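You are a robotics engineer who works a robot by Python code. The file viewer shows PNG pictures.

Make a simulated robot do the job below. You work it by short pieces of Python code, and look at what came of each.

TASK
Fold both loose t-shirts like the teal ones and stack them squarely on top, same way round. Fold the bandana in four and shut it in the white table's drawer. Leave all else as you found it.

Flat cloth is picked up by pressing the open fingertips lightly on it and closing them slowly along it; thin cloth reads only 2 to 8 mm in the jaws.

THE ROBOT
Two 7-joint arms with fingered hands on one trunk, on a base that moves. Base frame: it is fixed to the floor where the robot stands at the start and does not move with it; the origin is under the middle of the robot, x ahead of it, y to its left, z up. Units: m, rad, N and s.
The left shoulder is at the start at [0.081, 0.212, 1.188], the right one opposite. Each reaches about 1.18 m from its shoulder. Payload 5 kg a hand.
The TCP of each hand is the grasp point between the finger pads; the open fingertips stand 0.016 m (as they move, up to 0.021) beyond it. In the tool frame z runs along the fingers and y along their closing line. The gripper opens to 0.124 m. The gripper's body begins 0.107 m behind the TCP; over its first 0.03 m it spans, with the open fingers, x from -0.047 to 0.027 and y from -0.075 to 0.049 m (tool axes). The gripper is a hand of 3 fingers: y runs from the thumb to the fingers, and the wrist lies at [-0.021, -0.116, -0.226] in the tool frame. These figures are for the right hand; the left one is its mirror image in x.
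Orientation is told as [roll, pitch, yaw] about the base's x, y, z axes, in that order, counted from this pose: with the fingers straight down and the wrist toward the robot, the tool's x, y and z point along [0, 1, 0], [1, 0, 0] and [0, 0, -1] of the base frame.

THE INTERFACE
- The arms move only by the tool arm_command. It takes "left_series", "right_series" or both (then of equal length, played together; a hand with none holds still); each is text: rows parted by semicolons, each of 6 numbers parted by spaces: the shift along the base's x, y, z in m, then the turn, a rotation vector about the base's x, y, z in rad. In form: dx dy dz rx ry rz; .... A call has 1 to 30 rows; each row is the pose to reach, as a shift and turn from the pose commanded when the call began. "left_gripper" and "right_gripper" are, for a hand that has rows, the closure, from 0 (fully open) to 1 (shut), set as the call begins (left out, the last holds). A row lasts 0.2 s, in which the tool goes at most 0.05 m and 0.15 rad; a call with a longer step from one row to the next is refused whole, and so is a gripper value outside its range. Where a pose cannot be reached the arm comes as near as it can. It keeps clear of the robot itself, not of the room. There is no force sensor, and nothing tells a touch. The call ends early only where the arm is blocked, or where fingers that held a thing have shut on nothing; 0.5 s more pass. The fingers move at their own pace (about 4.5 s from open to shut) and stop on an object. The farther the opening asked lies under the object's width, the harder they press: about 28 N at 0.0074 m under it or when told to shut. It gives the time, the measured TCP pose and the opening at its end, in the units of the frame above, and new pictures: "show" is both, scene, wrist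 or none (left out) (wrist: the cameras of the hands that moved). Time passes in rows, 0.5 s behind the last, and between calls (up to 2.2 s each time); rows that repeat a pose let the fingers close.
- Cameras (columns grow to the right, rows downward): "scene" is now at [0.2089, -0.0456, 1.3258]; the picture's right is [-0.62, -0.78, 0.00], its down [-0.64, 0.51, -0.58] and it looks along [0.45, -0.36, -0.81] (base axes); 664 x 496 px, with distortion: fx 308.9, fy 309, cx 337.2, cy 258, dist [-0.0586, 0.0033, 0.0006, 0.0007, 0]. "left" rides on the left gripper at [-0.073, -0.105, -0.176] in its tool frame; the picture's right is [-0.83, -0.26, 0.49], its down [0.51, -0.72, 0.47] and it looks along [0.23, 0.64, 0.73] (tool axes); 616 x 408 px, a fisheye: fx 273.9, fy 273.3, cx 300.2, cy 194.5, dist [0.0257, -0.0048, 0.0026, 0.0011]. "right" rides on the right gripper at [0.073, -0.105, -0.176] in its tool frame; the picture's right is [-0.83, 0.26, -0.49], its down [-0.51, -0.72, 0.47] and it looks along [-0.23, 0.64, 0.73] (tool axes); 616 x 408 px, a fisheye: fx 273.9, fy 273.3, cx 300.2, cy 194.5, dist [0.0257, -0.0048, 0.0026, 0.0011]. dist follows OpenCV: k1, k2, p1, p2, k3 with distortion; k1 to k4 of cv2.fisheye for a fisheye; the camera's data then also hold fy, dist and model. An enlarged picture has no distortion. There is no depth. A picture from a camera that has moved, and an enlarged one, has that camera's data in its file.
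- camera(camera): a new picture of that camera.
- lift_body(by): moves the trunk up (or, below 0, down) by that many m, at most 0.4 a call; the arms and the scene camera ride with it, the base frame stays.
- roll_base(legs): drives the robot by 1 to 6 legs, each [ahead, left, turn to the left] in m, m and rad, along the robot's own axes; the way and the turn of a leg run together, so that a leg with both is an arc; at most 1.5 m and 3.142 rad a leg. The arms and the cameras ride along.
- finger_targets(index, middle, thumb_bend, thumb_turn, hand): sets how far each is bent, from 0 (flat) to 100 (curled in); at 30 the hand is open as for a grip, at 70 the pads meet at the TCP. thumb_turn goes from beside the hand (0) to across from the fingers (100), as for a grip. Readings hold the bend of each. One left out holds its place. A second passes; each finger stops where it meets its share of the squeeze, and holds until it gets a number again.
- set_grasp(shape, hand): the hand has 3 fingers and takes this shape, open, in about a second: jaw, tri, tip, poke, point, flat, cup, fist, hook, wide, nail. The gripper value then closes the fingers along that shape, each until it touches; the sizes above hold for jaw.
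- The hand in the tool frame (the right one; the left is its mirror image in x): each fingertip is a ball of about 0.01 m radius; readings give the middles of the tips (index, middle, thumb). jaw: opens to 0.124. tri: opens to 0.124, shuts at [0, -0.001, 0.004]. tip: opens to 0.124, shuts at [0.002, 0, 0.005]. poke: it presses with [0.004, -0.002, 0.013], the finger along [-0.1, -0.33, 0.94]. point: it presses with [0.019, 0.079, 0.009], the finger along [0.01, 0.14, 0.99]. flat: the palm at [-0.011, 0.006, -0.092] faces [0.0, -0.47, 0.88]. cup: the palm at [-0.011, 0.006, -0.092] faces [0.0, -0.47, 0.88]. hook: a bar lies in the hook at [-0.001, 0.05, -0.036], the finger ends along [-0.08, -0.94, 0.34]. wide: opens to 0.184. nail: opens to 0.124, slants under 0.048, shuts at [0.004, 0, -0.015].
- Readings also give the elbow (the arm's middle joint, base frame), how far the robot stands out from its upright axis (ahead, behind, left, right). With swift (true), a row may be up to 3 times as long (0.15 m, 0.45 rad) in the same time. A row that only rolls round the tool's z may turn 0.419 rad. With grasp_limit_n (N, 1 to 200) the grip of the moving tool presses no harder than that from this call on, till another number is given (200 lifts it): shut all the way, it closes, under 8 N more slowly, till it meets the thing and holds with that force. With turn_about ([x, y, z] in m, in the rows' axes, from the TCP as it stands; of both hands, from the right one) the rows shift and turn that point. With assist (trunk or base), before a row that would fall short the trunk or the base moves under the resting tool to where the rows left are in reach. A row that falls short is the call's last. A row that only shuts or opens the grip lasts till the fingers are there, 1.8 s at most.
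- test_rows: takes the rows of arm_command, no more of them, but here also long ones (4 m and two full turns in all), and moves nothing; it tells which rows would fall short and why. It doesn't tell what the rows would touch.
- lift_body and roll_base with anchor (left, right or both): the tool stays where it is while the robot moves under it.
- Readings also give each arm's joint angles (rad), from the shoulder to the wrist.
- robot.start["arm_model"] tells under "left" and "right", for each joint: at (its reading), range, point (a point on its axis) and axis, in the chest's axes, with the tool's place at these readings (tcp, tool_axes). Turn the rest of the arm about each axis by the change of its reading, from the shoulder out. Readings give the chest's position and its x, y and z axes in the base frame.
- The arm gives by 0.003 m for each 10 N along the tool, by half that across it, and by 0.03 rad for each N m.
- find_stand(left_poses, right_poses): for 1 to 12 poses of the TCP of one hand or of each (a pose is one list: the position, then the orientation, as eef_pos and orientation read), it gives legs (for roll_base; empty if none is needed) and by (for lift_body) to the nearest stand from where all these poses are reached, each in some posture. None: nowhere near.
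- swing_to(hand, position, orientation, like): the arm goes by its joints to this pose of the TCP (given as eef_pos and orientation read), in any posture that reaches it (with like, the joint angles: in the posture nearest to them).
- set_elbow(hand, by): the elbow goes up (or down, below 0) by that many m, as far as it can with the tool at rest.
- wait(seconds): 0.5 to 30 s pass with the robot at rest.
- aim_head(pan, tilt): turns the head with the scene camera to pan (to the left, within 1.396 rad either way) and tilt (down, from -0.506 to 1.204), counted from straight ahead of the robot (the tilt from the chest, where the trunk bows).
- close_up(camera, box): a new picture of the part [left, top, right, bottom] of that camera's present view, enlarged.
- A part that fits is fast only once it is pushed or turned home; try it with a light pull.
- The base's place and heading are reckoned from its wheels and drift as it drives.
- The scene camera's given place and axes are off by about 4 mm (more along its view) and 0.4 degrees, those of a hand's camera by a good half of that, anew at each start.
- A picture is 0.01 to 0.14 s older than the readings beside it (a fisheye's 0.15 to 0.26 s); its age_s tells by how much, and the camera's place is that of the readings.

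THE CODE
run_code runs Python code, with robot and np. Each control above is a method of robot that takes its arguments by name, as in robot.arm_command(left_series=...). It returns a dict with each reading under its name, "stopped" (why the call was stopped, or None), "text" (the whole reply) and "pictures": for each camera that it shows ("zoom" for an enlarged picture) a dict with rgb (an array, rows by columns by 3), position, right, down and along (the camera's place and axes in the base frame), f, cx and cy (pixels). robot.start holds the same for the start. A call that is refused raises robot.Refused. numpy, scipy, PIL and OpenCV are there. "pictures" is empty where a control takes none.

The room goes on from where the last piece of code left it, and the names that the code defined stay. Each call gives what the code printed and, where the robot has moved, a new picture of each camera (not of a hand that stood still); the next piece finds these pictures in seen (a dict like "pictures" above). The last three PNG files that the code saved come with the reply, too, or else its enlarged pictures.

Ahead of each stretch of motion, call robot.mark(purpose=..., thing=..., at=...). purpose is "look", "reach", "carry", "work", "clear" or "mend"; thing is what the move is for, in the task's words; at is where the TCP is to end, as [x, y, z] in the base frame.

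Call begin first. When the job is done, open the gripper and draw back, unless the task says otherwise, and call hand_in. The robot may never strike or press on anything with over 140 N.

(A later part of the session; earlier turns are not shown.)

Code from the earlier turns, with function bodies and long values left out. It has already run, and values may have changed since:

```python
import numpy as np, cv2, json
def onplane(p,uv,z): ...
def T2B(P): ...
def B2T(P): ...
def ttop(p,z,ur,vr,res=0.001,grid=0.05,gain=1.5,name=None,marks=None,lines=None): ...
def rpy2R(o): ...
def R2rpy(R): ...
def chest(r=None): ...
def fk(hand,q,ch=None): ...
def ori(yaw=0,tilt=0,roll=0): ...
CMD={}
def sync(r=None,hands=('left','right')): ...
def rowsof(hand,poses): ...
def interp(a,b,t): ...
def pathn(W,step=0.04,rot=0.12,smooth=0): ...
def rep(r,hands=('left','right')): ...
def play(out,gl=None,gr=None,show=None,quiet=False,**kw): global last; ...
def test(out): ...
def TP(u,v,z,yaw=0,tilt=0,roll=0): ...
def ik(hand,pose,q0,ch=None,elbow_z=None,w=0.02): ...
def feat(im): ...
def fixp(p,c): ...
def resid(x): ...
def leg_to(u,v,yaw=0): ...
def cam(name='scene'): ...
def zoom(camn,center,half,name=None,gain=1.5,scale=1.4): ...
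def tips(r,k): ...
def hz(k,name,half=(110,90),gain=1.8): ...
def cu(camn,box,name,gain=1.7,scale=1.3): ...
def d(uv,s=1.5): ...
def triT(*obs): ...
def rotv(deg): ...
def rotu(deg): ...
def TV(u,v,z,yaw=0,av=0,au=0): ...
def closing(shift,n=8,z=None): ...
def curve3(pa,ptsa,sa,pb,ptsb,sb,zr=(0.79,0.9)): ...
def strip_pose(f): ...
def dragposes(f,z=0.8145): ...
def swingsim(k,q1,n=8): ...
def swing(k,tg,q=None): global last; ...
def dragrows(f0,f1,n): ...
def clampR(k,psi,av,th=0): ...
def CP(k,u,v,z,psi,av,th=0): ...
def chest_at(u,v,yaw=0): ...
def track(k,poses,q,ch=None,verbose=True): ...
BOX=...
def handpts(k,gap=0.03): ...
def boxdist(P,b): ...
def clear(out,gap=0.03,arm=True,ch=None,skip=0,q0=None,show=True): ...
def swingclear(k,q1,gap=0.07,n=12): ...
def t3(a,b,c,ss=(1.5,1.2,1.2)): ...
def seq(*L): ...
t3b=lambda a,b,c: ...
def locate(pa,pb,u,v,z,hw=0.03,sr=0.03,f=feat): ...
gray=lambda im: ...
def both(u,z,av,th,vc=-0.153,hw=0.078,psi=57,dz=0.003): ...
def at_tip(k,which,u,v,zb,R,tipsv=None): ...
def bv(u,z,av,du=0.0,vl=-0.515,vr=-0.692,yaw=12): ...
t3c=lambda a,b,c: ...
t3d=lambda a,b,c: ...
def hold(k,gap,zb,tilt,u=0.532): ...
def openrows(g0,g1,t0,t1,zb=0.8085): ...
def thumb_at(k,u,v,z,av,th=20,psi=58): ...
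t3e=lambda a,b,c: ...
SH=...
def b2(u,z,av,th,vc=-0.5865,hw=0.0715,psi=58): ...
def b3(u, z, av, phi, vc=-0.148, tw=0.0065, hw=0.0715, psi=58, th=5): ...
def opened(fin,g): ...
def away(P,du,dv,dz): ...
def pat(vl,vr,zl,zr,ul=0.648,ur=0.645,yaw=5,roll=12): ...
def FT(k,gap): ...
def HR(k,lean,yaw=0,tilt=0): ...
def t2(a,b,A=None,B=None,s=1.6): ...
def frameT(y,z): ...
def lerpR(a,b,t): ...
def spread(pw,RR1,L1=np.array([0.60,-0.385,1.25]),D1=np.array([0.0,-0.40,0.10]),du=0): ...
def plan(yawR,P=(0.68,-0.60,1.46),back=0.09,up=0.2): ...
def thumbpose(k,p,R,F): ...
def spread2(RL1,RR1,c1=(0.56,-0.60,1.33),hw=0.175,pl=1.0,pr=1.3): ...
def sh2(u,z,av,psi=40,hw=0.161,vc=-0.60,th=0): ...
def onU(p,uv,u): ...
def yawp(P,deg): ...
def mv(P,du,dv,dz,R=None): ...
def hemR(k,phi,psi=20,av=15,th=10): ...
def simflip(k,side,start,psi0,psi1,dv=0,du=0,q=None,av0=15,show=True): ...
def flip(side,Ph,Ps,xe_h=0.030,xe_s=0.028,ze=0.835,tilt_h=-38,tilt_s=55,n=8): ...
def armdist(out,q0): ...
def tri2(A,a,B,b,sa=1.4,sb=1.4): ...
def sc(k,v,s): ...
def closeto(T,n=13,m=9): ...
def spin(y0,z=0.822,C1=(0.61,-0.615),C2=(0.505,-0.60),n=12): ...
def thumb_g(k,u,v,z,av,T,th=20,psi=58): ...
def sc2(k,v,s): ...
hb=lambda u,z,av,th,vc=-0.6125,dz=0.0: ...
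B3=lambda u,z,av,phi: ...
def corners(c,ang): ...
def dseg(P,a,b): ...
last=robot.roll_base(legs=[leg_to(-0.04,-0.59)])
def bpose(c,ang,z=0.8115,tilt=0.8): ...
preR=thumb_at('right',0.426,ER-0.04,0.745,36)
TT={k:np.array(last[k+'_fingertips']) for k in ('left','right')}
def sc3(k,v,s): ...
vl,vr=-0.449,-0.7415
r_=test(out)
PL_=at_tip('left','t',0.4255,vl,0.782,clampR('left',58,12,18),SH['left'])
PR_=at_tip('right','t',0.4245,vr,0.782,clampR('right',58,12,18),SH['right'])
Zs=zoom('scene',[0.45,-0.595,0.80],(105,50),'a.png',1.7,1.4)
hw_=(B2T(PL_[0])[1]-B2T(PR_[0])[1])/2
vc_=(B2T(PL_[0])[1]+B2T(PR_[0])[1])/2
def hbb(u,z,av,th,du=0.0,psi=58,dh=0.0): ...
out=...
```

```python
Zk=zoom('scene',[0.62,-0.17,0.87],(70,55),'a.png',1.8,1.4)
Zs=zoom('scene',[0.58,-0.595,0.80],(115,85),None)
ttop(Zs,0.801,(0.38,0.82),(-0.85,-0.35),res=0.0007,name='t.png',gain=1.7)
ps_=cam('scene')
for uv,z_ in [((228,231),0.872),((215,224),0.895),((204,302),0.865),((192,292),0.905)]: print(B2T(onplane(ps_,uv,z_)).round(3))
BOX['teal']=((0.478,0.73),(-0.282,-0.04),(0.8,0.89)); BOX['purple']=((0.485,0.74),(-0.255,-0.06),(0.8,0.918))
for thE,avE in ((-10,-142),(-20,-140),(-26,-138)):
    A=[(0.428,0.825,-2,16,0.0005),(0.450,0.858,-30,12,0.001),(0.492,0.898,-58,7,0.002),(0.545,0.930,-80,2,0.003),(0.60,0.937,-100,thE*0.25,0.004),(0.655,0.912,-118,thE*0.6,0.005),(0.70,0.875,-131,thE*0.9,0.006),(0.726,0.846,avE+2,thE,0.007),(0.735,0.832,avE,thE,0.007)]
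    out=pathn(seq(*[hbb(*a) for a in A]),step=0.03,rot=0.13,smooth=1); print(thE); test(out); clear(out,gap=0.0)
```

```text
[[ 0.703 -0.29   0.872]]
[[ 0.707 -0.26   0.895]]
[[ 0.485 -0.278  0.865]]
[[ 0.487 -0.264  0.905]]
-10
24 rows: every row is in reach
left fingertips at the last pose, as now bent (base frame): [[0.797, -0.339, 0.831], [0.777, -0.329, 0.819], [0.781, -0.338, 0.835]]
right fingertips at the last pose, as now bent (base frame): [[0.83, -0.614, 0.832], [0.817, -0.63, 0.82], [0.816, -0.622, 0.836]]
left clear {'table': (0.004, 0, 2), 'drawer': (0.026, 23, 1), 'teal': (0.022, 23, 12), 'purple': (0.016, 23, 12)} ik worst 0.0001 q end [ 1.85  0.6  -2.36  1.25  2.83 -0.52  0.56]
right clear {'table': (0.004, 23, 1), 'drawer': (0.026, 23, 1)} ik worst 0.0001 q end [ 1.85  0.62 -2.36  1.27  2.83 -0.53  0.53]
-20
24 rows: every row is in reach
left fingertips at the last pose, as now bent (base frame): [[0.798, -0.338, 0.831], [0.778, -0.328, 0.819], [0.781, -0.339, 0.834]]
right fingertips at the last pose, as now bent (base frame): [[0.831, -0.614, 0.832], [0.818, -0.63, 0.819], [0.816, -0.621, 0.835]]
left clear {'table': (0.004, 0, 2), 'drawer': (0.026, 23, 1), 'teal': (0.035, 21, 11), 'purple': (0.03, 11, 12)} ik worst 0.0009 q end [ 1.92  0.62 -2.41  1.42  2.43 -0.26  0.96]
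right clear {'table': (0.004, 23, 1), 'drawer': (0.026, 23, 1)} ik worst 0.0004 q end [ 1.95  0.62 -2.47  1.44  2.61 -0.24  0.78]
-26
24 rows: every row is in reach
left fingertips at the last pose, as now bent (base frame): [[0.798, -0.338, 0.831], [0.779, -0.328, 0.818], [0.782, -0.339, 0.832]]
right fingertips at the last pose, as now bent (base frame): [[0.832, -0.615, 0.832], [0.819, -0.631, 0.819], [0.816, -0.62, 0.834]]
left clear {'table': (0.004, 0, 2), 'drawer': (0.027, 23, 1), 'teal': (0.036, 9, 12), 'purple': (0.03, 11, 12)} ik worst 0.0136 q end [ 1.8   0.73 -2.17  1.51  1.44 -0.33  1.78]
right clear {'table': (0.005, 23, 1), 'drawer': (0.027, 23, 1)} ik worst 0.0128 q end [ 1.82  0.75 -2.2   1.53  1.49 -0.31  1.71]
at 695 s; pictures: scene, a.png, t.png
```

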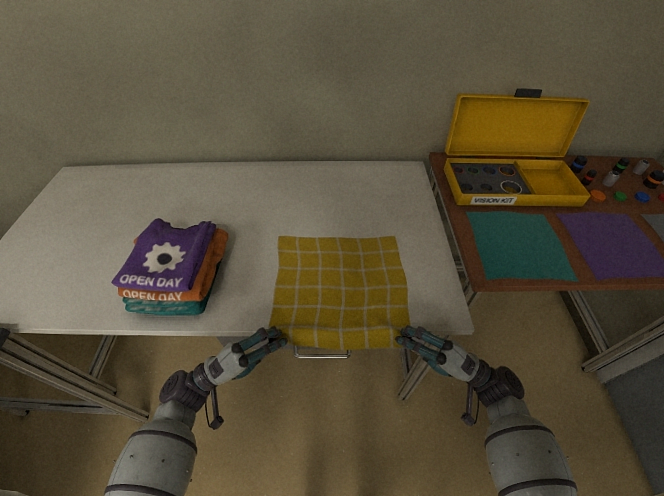

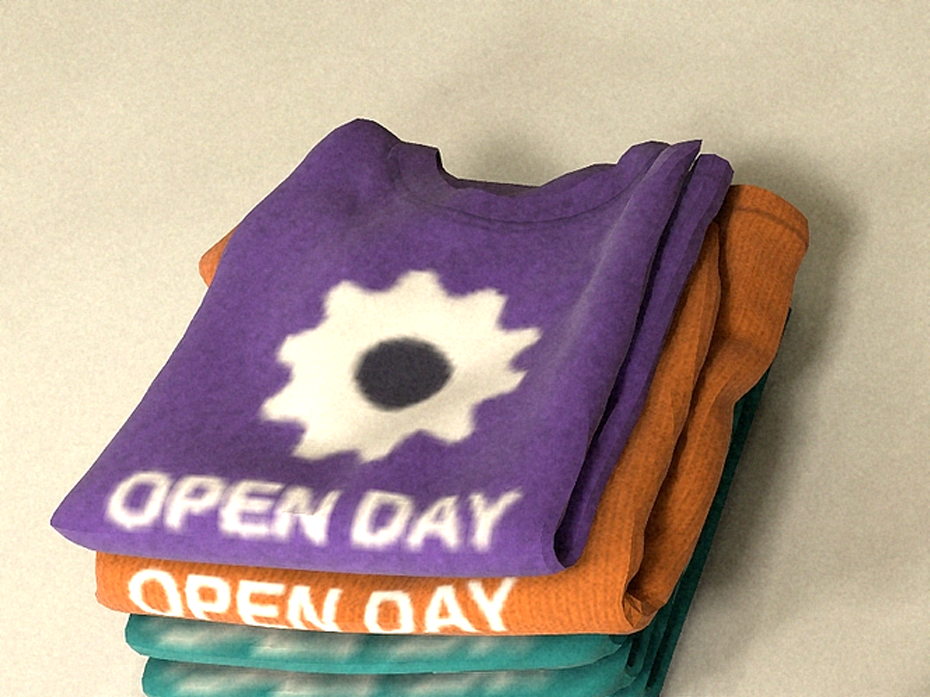

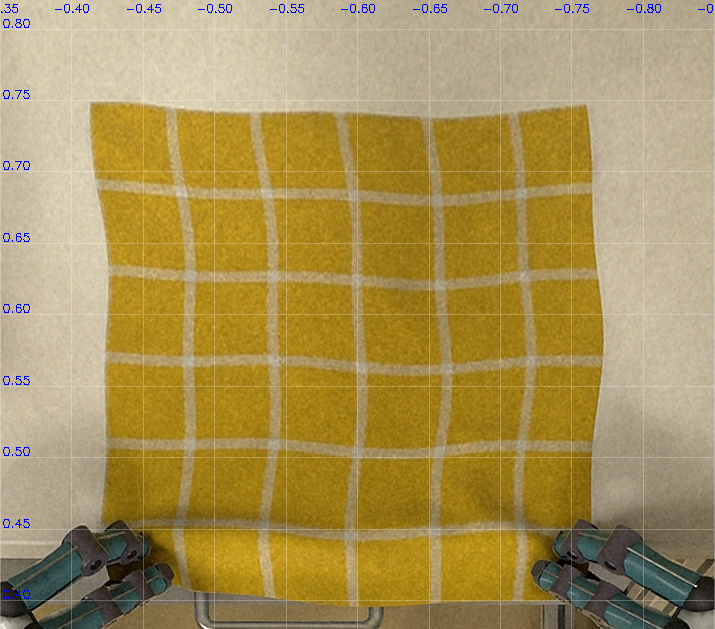

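```python
def hbb(u,z,av,th,du=0.0,dv=0.0,psi=58,dh=0.0): return {'left':CP('left',u+du,vc_+dv+hw_+dh,z,psi,av,th),'right':CP('right',u-du,vc_+dv-hw_-dh,z,psi,av,th)}
thE=-14
A=[(0.428,0.825,-2,16,0.0005,0),(0.450,0.858,-30,12,0.001,0),(0.492,0.900,-58,7,0.001,0.001),(0.545,0.932,-80,2,0.002,0.002),(0.60,0.937,-100,thE*0.25,0.003,0.003),(0.655,0.912,-118,thE*0.6,0.003,0.004),(0.698,0.874,-131,thE*0.9,0.004,0.005)]
out=pathn(seq(*[hbb(*a) for a in A]),step=[0.009,0.014,0.018,0.02,0.02,0.02,0.016],rot=0.10,smooth=1)
r_=test(out); clear(out,gap=0.0)
if 'every row' in r_['text']:
    robot.mark(purpose='work',thing='bandana: first fold, near edge onto far edge',at=[float(x) for x in hbb(0.735,0.832,-141,thE,0.004,0.005)['right'][0]])
    play(out)
    Zs=zoom('scene',[0.65,-0.59,0.82],(100,70),'a.png',1.7,1.4)
    Zl=zoom('left',[0.70,-0.46,0.82],(140,115),'b.png',1.8,1.4)
    Zr=zoom('right',[0.70,-0.72,0.82],(140,115),'c.png',1.8,1.4)
```

```text
29 rows: every row is in reach
left fingertips at the last pose, as now bent (base frame): [[0.757, -0.341, 0.874], [0.739, -0.33, 0.859], [0.74, -0.34, 0.875]]
right fingertips at the last pose, as now bent (base frame): [[0.796, -0.615, 0.875], [0.786, -0.63, 0.86], [0.781, -0.623, 0.876]]
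left clear {'table': (0.004, 0, 2), 'drawer': (0.025, 0, 2), 'teal': (0.031, 28, 11), 'purple': (0.03, 14, 12)} ik worst 0.0001 q end [ 2.01  0.71 -2.47  1.58  2.83 -0.17  0.46]
right clear {'table': (0.005, 0, 2), 'drawer': (0.026, 0, 2)} ik worst 0.0001 q end [ 2.    0.72 -2.46  1.58  2.83 -0.19  0.44]
left T [ 0.7021 -0.4437  0.8735] err [ 0.0001 -0.0001 -0.0005] rot 0.004 gap 0.0 bend [70.0, 72.0, 70.0, 100.0] q [1.977, 0.733, -2.424, 1.574, 2.681, -0.188, 0.586] elbow [ 0.38 -0.07  1.35]
right T [ 0.6948 -0.7367  0.8735] err [ 0.0007  0.0003 -0.0005] rot 0.006 gap 0.0 bend [70.0, 71.0, 70.0, 100.0] q [1.916, 0.784, -2.316, 1.573, 2.423, -0.237, 0.768] elbow [ 0.36 -1.12  1.33]
at 703 s; pictures: scene, right, left, a.png, b.png, c.png
```

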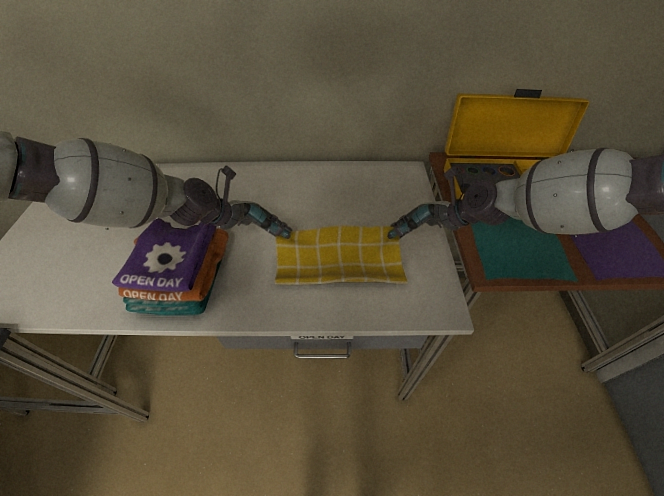

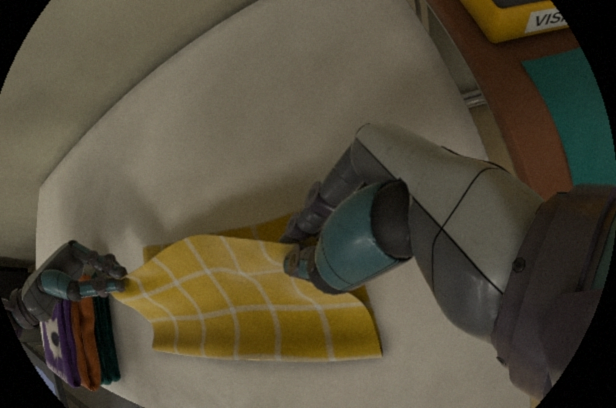

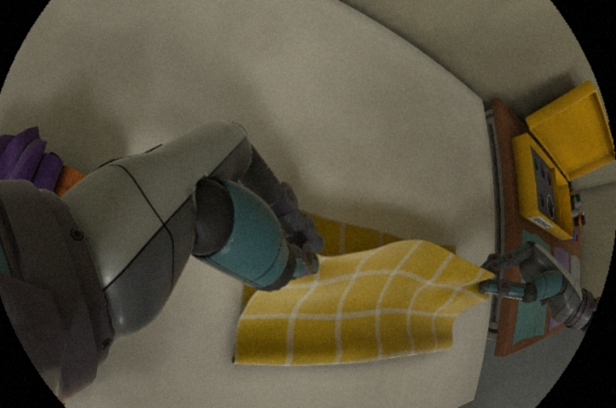

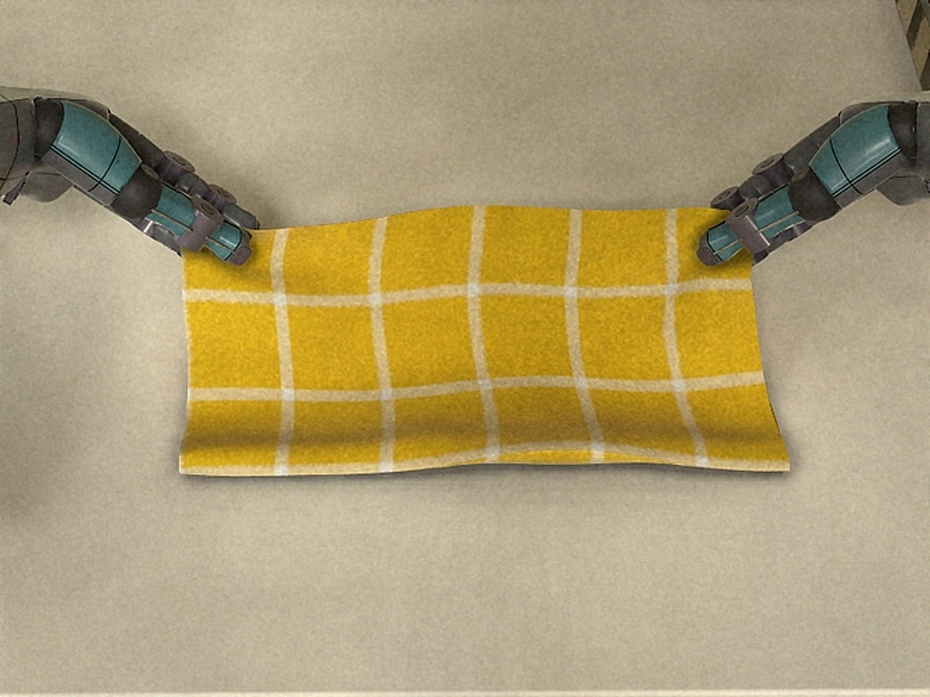

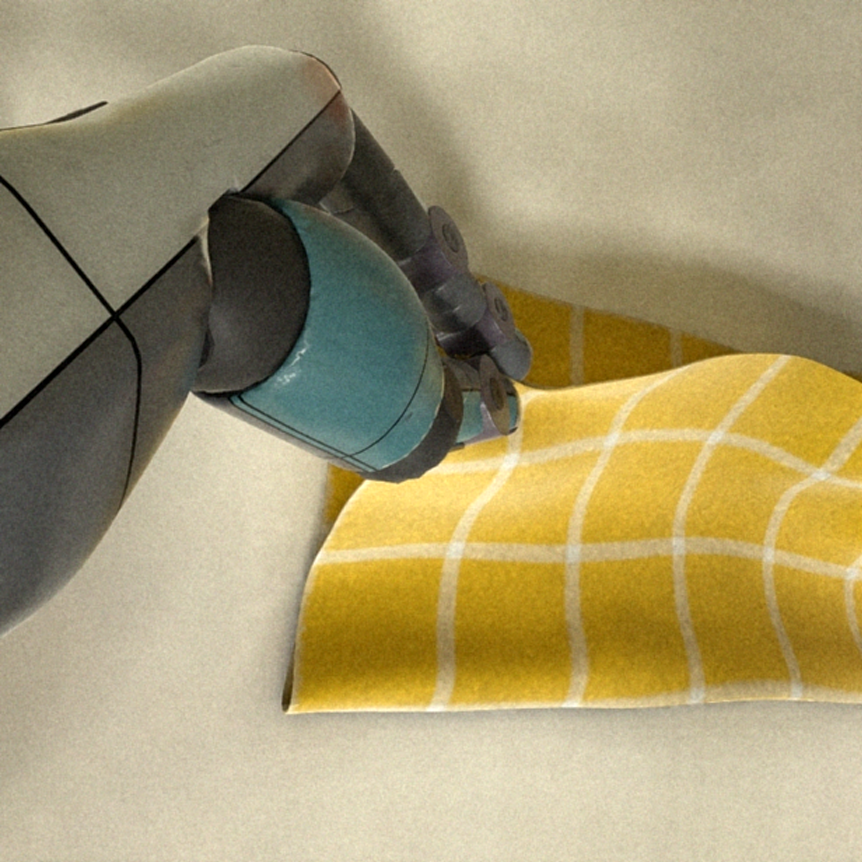

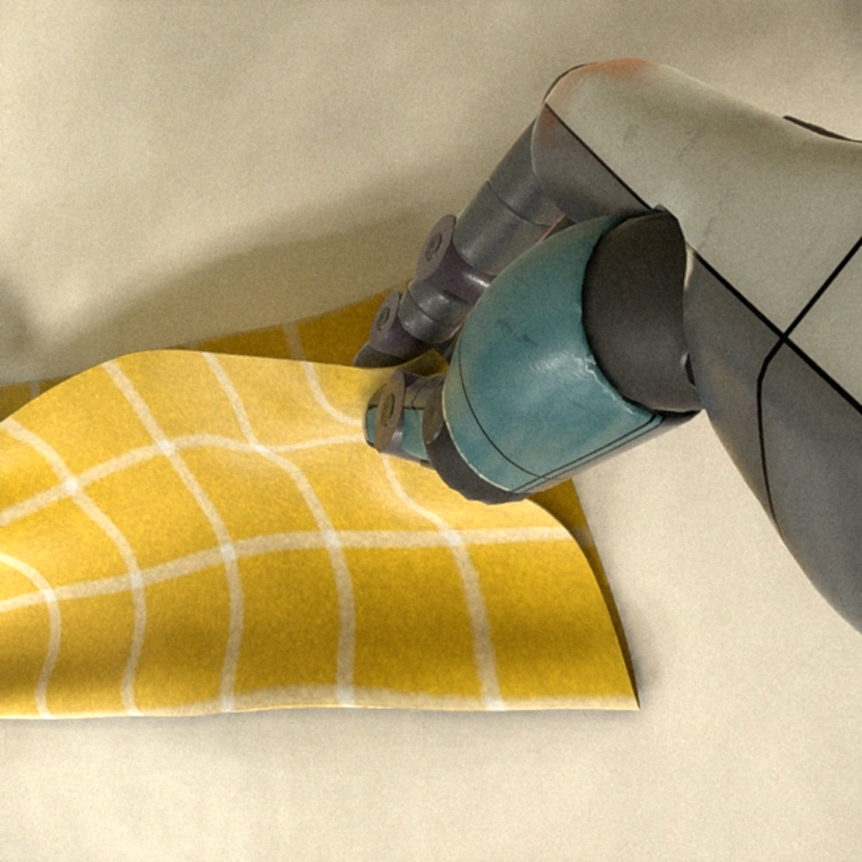

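```python
print('fold L',tri2(Zs,(180,471),Zl,(287,712)),'fold R',tri2(Zs,(789,469),Zr,(638,709)))
print('far edge left cam',[B2T(onplane(Zl,d(uv,1.4),0.801))[0].round(4) for uv in [(485,278),(579,307),(675,331)]])
print('far edge right cam',[B2T(onplane(Zr,d(uv,1.4),0.801))[0].round(4) for uv in [(388,290),(290,322),(190,345)]])
print('side lower',B2T(onplane(Zl,d((329,470),1.4),0.801)).round(4),B2T(onplane(Zr,d((573,482),1.4),0.801)).round(4))
print('upper edge stripe L',tri2(Zs,(283,229),Zl,(522,388)),'R',tri2(Zs,(673,209),Zr,(305,362)),'corner R',tri2(Zs,(742,213),Zr,(436,349)))
print(tips(last,'left'),tips(last,'right'))
```

```text
fold L (array([ 0.577 , -0.4252,  0.8037]), array([0.0018, 0.0018])) fold R (array([ 0.5774, -0.772 ,  0.8012]), array([0.0012, 0.0012]))
far edge left cam [array([ 0.7496, -0.4773,  0.801 ]), array([ 0.7474, -0.5289,  0.801 ]), array([ 0.7478, -0.5881,  0.801 ])]
far edge right cam [array([ 0.7457, -0.7023,  0.801 ]), array([ 0.743 , -0.6483,  0.801 ]), array([ 0.7446, -0.5861,  0.801 ])]
side lower [[ 0.6594 -0.4245  0.801 ]] [[ 0.6543 -0.7659  0.801 ]]
upper edge stripe L (array([ 0.7036, -0.4754,  0.8633]), array([0.0056, 0.0056])) R (array([ 0.7086, -0.7082,  0.8823]), array([0.0026, 0.0026])) corner R (array([ 0.7057, -0.7506,  0.8786]), array([0.0001, 0.0001]))
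[[ 0.7103 -0.4527  0.8753]
 [ 0.692  -0.4381  0.8618]
 [ 0.6935 -0.4479  0.8759]] [[ 0.7029 -0.7274  0.8733]
 [ 0.688  -0.7426  0.8596]
 [ 0.6868 -0.7319  0.8764]]
at 703 s; pictures: none, as the robot has not moved
```

```python
A=[(0.722,0.849,-138,thE,0.0045,0.006),(0.7345,0.8315,-142,thE,0.0045,0.006)]
out=pathn(seq(*[hbb(*a) for a in A]),step=[0.012,0.008],rot=0.08)
r_=test(out); clear(out,gap=0.0)
fin={k:out[k][-1] for k in out}; op=opened(fin,0.03)
W=seq(op,away(op,0.022,0.008,-0.003),away(op,0.045,0.016,0.004),away(op,0.055,0.02,0.04))
clear(W,gap=0.03)
if 'every row' in r_['text']:
    play(out)
    Zs=zoom('scene',[0.65,-0.59,0.82],(100,70),'a.png',1.7,1.4)
    Zl=zoom('left',[0.73,-0.46,0.81],(130,110),'b.png',1.8,1.4)
    Zr=zoom('right',[0.73,-0.72,0.81],(130,110),'c.png',1.8,1.4)
```

```text
6 rows: every row is in reach
left fingertips at the last pose, as now bent (base frame): [[0.794, -0.334, 0.83], [0.772, -0.324, 0.82], [0.777, -0.333, 0.834]]
right fingertips at the last pose, as now bent (base frame): [[0.832, -0.607, 0.83], [0.817, -0.624, 0.819], [0.819, -0.614, 0.836]]
left clear {'table': (0.004, 5, 1), 'teal': (0.027, 5, 12), 'purple': (0.02, 5, 12), 'drawer': (0.026, 5, 1)} ik worst 0.0 q end [ 1.88  0.61 -2.39  1.32  2.76 -0.42  0.64]
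right clear {'table': (0.004, 5, 1), 'drawer': (0.026, 5, 1)} ik worst 0.0 q end [ 1.82  0.67 -2.25  1.32  2.52 -0.47  0.78]
left clear {'table': (0.001, 1, 1), 'drawer': (0.023, 1, 1), 'teal': (0.032, 1, 12), 'purple': (0.021, 1, 12)} ik worst 0.0 q end [ 1.93  0.6  -2.38  1.22  2.77 -0.55  0.65]
right clear {'table': (0.001, 1, 1), 'drawer': (0.023, 1, 1)} ik worst 0.0 q end [ 1.86  0.65 -2.22  1.22  2.55 -0.6   0.76]
left T [ 0.7393 -0.4428  0.8306] err [ 0.0003 -0.0001 -0.0009] rot 0.006 gap 0.0 bend [69.0, 72.0, 70.0, 100.0] q [1.819, 0.661, -2.264, 1.316, 2.539, -0.454, 0.778] elbow [ 0.4  -0.1   1.29]
right T [ 0.7304 -0.7359  0.8311] err [ 0.0004  0.0001 -0.0004] rot 0.003 gap 0.0 bend [70.0, 71.0, 70.0, 100.0] q [1.731, 0.712, -2.094, 1.319, 2.311, -0.529, 0.901] elbow [ 0.37 -1.09  1.27]
at 705 s; pictures: scene, right, left, a.png, b.png, c.png
```

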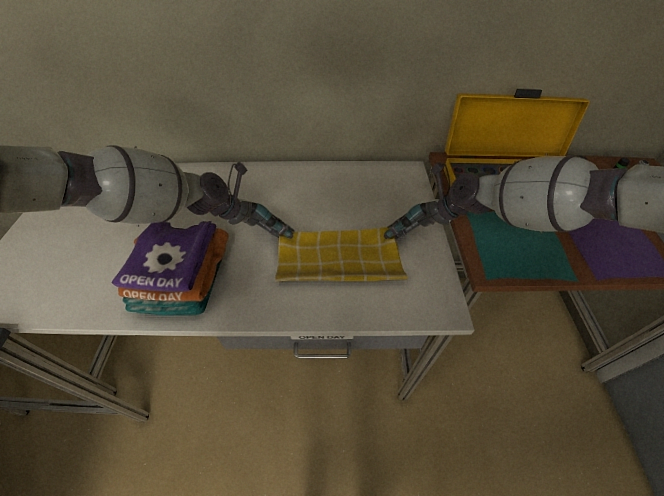

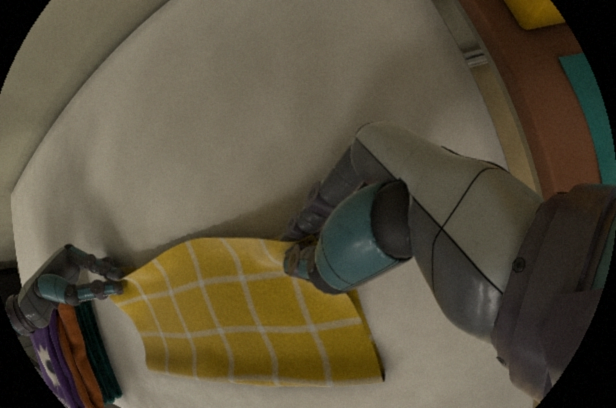

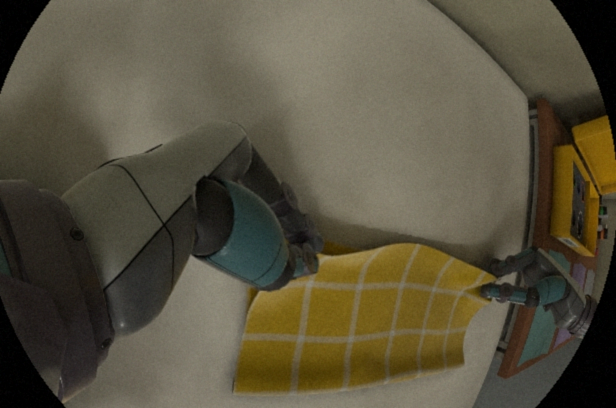

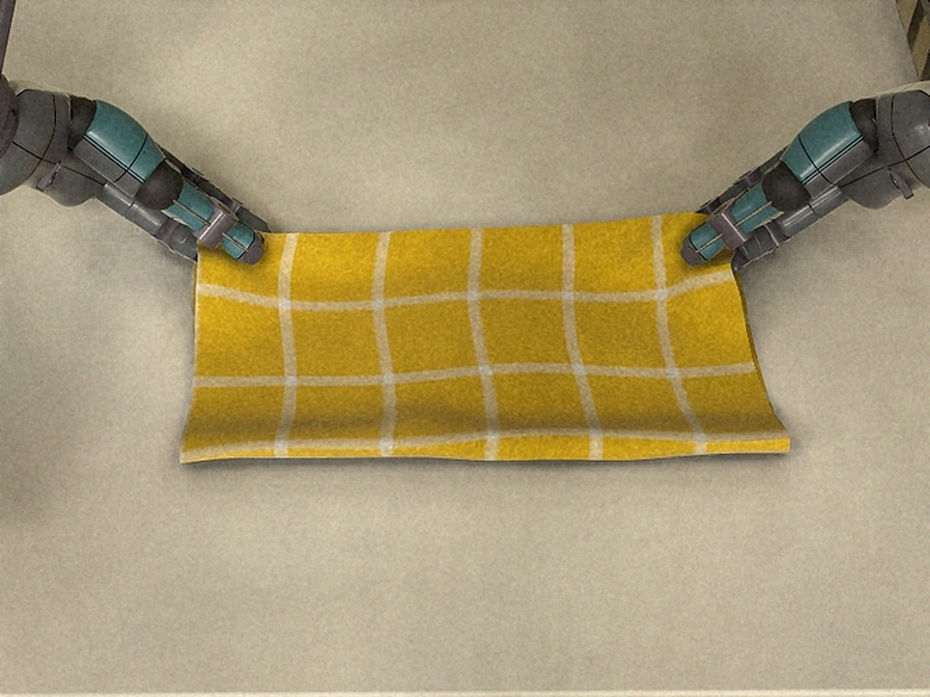

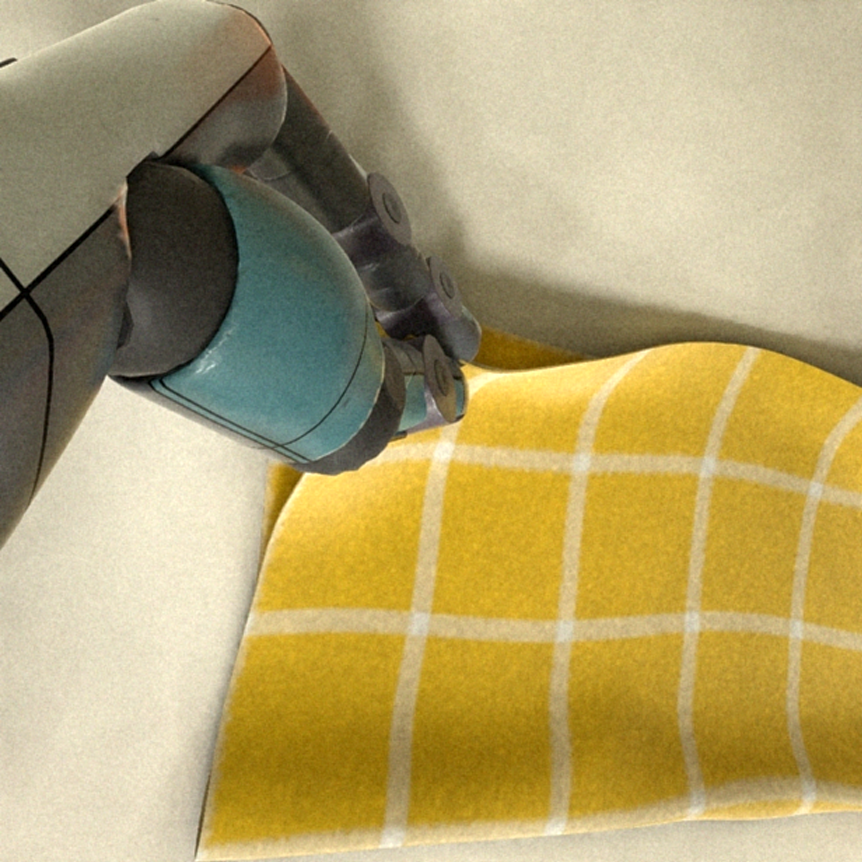

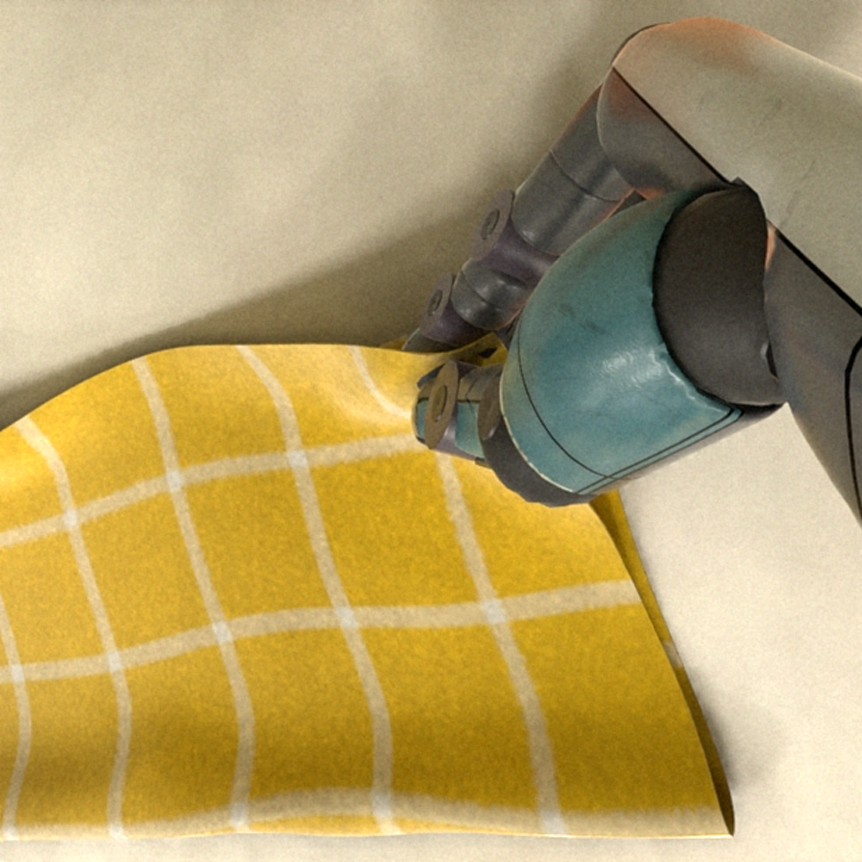

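```python
print(tri2(Zs,(291,233),Zl,(486,375)),tri2(Zs,(385,232),Zl,(641,352)),tri2(Zs,(476,229),Zl,(751,347)))
print(tri2(Zs,(476,229),Zr,(138,360)),tri2(Zs,(568,224),Zr,(240,346)),tri2(Zs,(658,216),Zr,(357,347)))
print('fold',B2T(onplane(Zs,d((181,461),1.4),0.803)).round(3),B2T(onplane(Zs,d((789,451),1.4),0.803)).round(3))
print('lower far',[B2T(onplane(Zl,d(uv,1.4),0.801))[0].round(4) for uv in [(485,326),(580,354)]],B2T(onplane(Zr,d((398,340),1.4),0.801)).round(4))
```

```text
(array([ 0.7388, -0.4753,  0.8252]), array([0.0032, 0.0032])) (array([ 0.7548, -0.5371,  0.8134]), array([0.0016, 0.0016])) (array([ 0.7667, -0.5963,  0.8046]), array([0.0026, 0.0026]))
(array([ 0.7639, -0.5943,  0.8057]), array([0.0011, 0.0011])) (array([ 0.7581, -0.6531,  0.8168]), array([0.0017, 0.0017])) (array([ 0.7484, -0.7084,  0.8336]), array([0.0016, 0.0016]))
fold [[ 0.584 -0.423  0.803]] [[ 0.588 -0.774  0.803]]
lower far [array([ 0.7513, -0.4808,  0.801 ]), array([ 0.7495, -0.522 ,  0.801 ])] [[ 0.7473 -0.704   0.801 ]]
at 705 s; pictures: none, as the robot has not moved
```

```python
cl_,cr_=CMD['left'],CMD['right']
W={'left':[mv(cl_,-0.016,0,0.016),mv(cl_,-0.010,0,0.002)],'right':[mv(cr_,-0.024,-0.002,0.018),mv(cr_,-0.020,-0.003,0.002)]}
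out=pathn(W,step=0.009)
play(out)
Zs=zoom('scene',[0.65,-0.59,0.82],(100,70),'a.png',1.7,1.4)
Zl=zoom('left',[0.73,-0.46,0.81],(130,110),'b.png',1.8,1.4)
Zr=zoom('right',[0.73,-0.72,0.81],(130,110),'c.png',1.8,1.4)
```

```text
left T [ 0.7305 -0.4432  0.8329] err [ 0.0015 -0.0003 -0.0006] rot 0.004 gap 0.0 bend [69.0, 72.0, 70.0, 100.0] q [1.765, 0.714, -2.14, 1.349, 2.327, -0.494, 0.925] elbow [ 0.39 -0.08  1.27]
right T [ 0.7113 -0.739   0.8351] err [0.0013 0.     0.0016] rot 0.002 gap 0.0 bend [70.0, 71.0, 70.0, 100.0] q [1.761, 0.747, -2.126, 1.395, 2.283, -0.496, 0.935] elbow [ 0.37 -1.1   1.27]
at 707 s; pictures: scene, right, left, a.png, b.png, c.png
```

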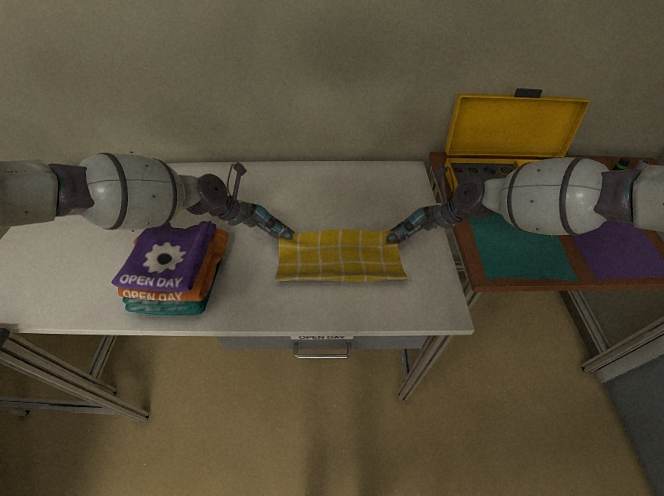

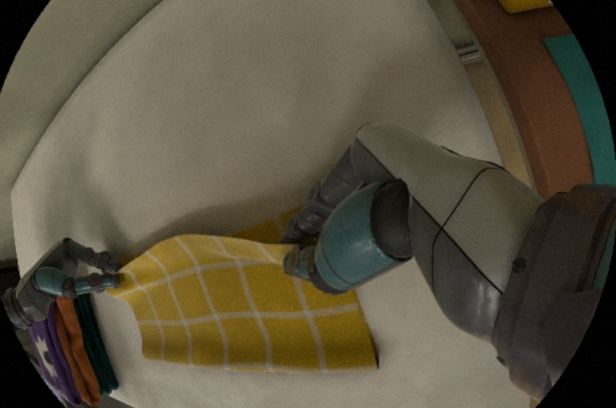

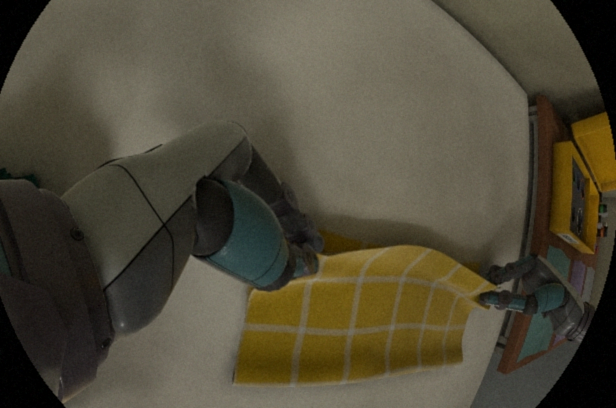

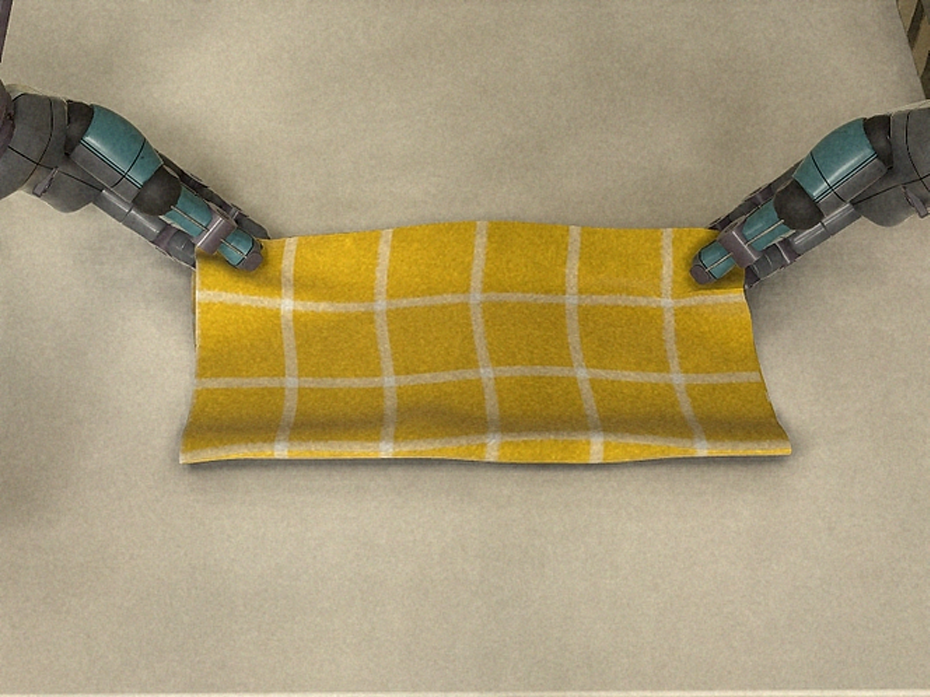

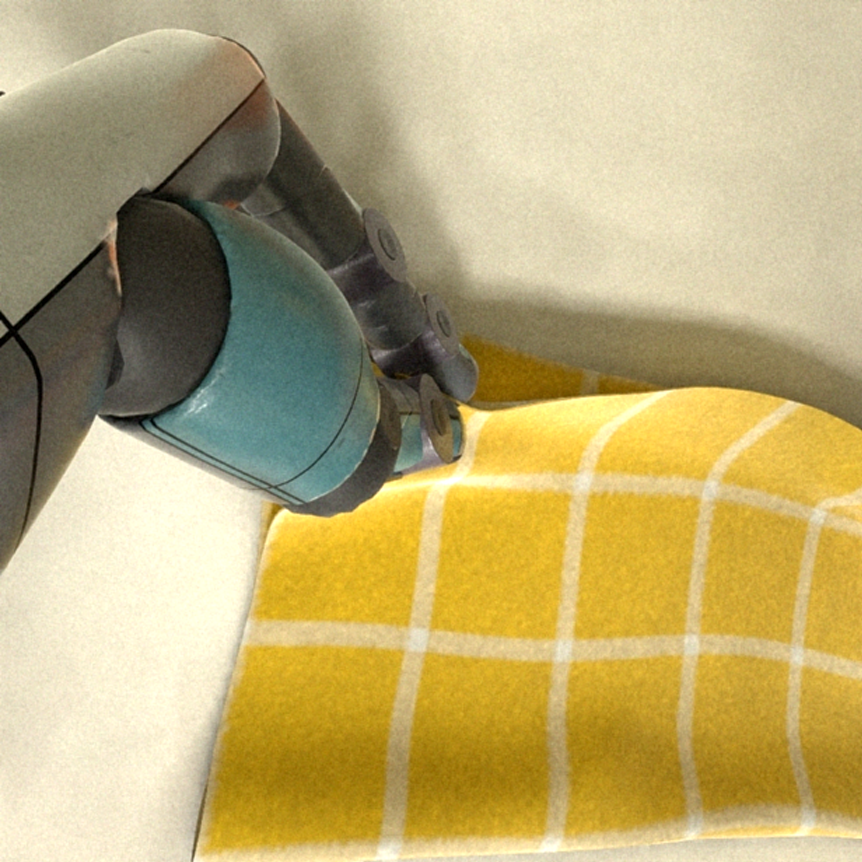

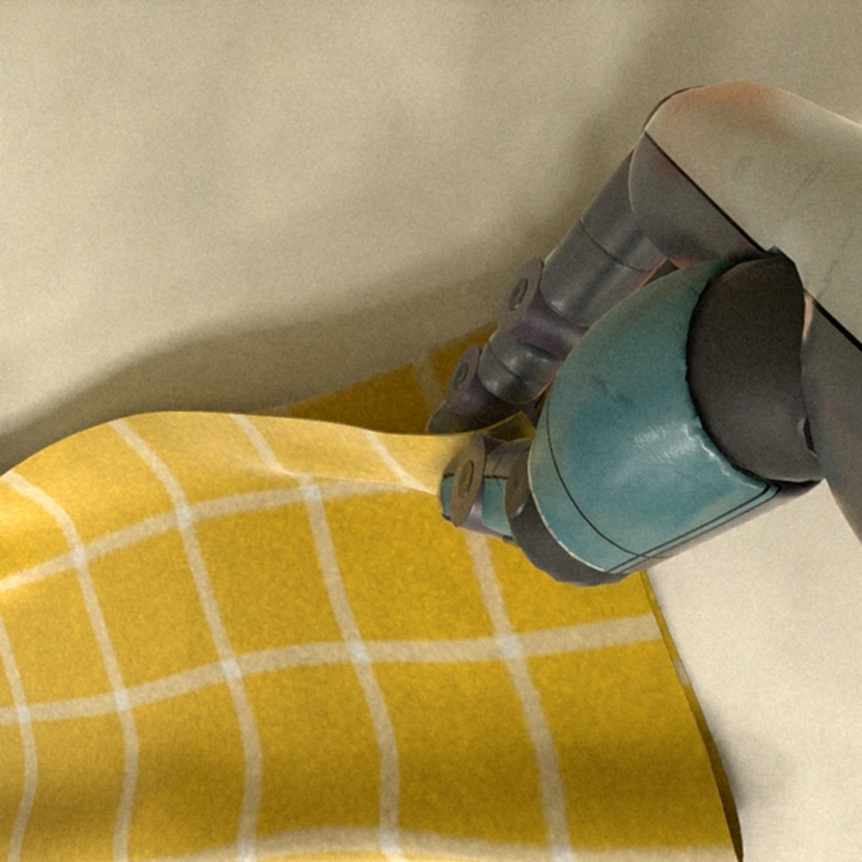

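```python
fin={'left':mv(CMD['left'],0.006,0,0),'right':mv(CMD['right'],0.012,0,0)}
op=opened(fin,0.03)
o1=closeto(op,n=6,m=6)
sv_=dict(CMD)
for k in CMD: CMD[k]=o1[k][-1]
W=seq(away(op,0.022,0.008,-0.003),away(op,0.048,0.016,0.003),away(op,0.055,0.02,0.045))
o2=pathn(W,step=[0.008,0.013,0.022],rot=0.1)
CMD.update(sv_)
out={k:o1[k]+o2[k] for k in o1}
r_=test(out); clear({k:o2[k] for k in o2},gap=0.03)
if 'every row' in r_['text']:
    robot.mark(purpose='clear',thing='bandana: let go after the first fold',at=[float(x) for x in out['right'][-1][0]])
    play(out,gl=0.76,gr=0.76)
    Zs=zoom('scene',[0.66,-0.595,0.81],(100,70),None)
    ttop(Zs,0.802,(0.52,0.82),(-0.82,-0.38),res=0.0005,name='t.png',gain=1.7)
    Zl=zoom('left',[0.72,-0.48,0.81],(130,110),'b.png',1.8,1.4)
    Zr=zoom('right',[0.72,-0.71,0.81],(130,110),'c.png',1.8,1.4)
```

```text
14 rows: every row is in reach
left fingertips at the last pose, as now bent (base frame): [[0.831, -0.31, 0.888], [0.809, -0.3, 0.877], [0.814, -0.309, 0.891]]
right fingertips at the last pose, as now bent (base frame): [[0.872, -0.62, 0.887], [0.857, -0.638, 0.877], [0.858, -0.627, 0.893]]
left clear {'table': (0.003, 2, 1), 'drawer': (0.025, 2, 1), 'teal': (0.034, 2, 12), 'purple': (0.022, 3, 12)} ik worst 0.0 q end [ 1.81  0.7  -2.09  1.24  2.37 -0.63  0.89]
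right clear {'table': (0.003, 2, 1), 'drawer': (0.025, 2, 1)} ik worst 0.0 q end [ 1.8   0.72 -2.06  1.27  2.33 -0.64  0.89]
left T [ 0.7797 -0.4259  0.8874] err [ 0.0002 -0.0002 -0.0014] rot 0.003 gap 0.0296 bend [60.0, 60.0, 60.0, 100.0] q [1.775, 0.707, -2.03, 1.239, 2.302, -0.649, 0.925] elbow [ 0.39 -0.09  1.28]
right T [ 0.7674 -0.7557  0.8896] err [0.0008 0.0003 0.0008] rot 0.003 gap 0.0308 bend [61.0, 61.0, 60.0, 100.0] q [1.794, 0.716, -2.058, 1.262, 2.33, -0.646, 0.897] elbow [ 0.38 -1.09  1.29]
at 710 s; pictures: scene, right, left, t.png, b.png, c.png
```

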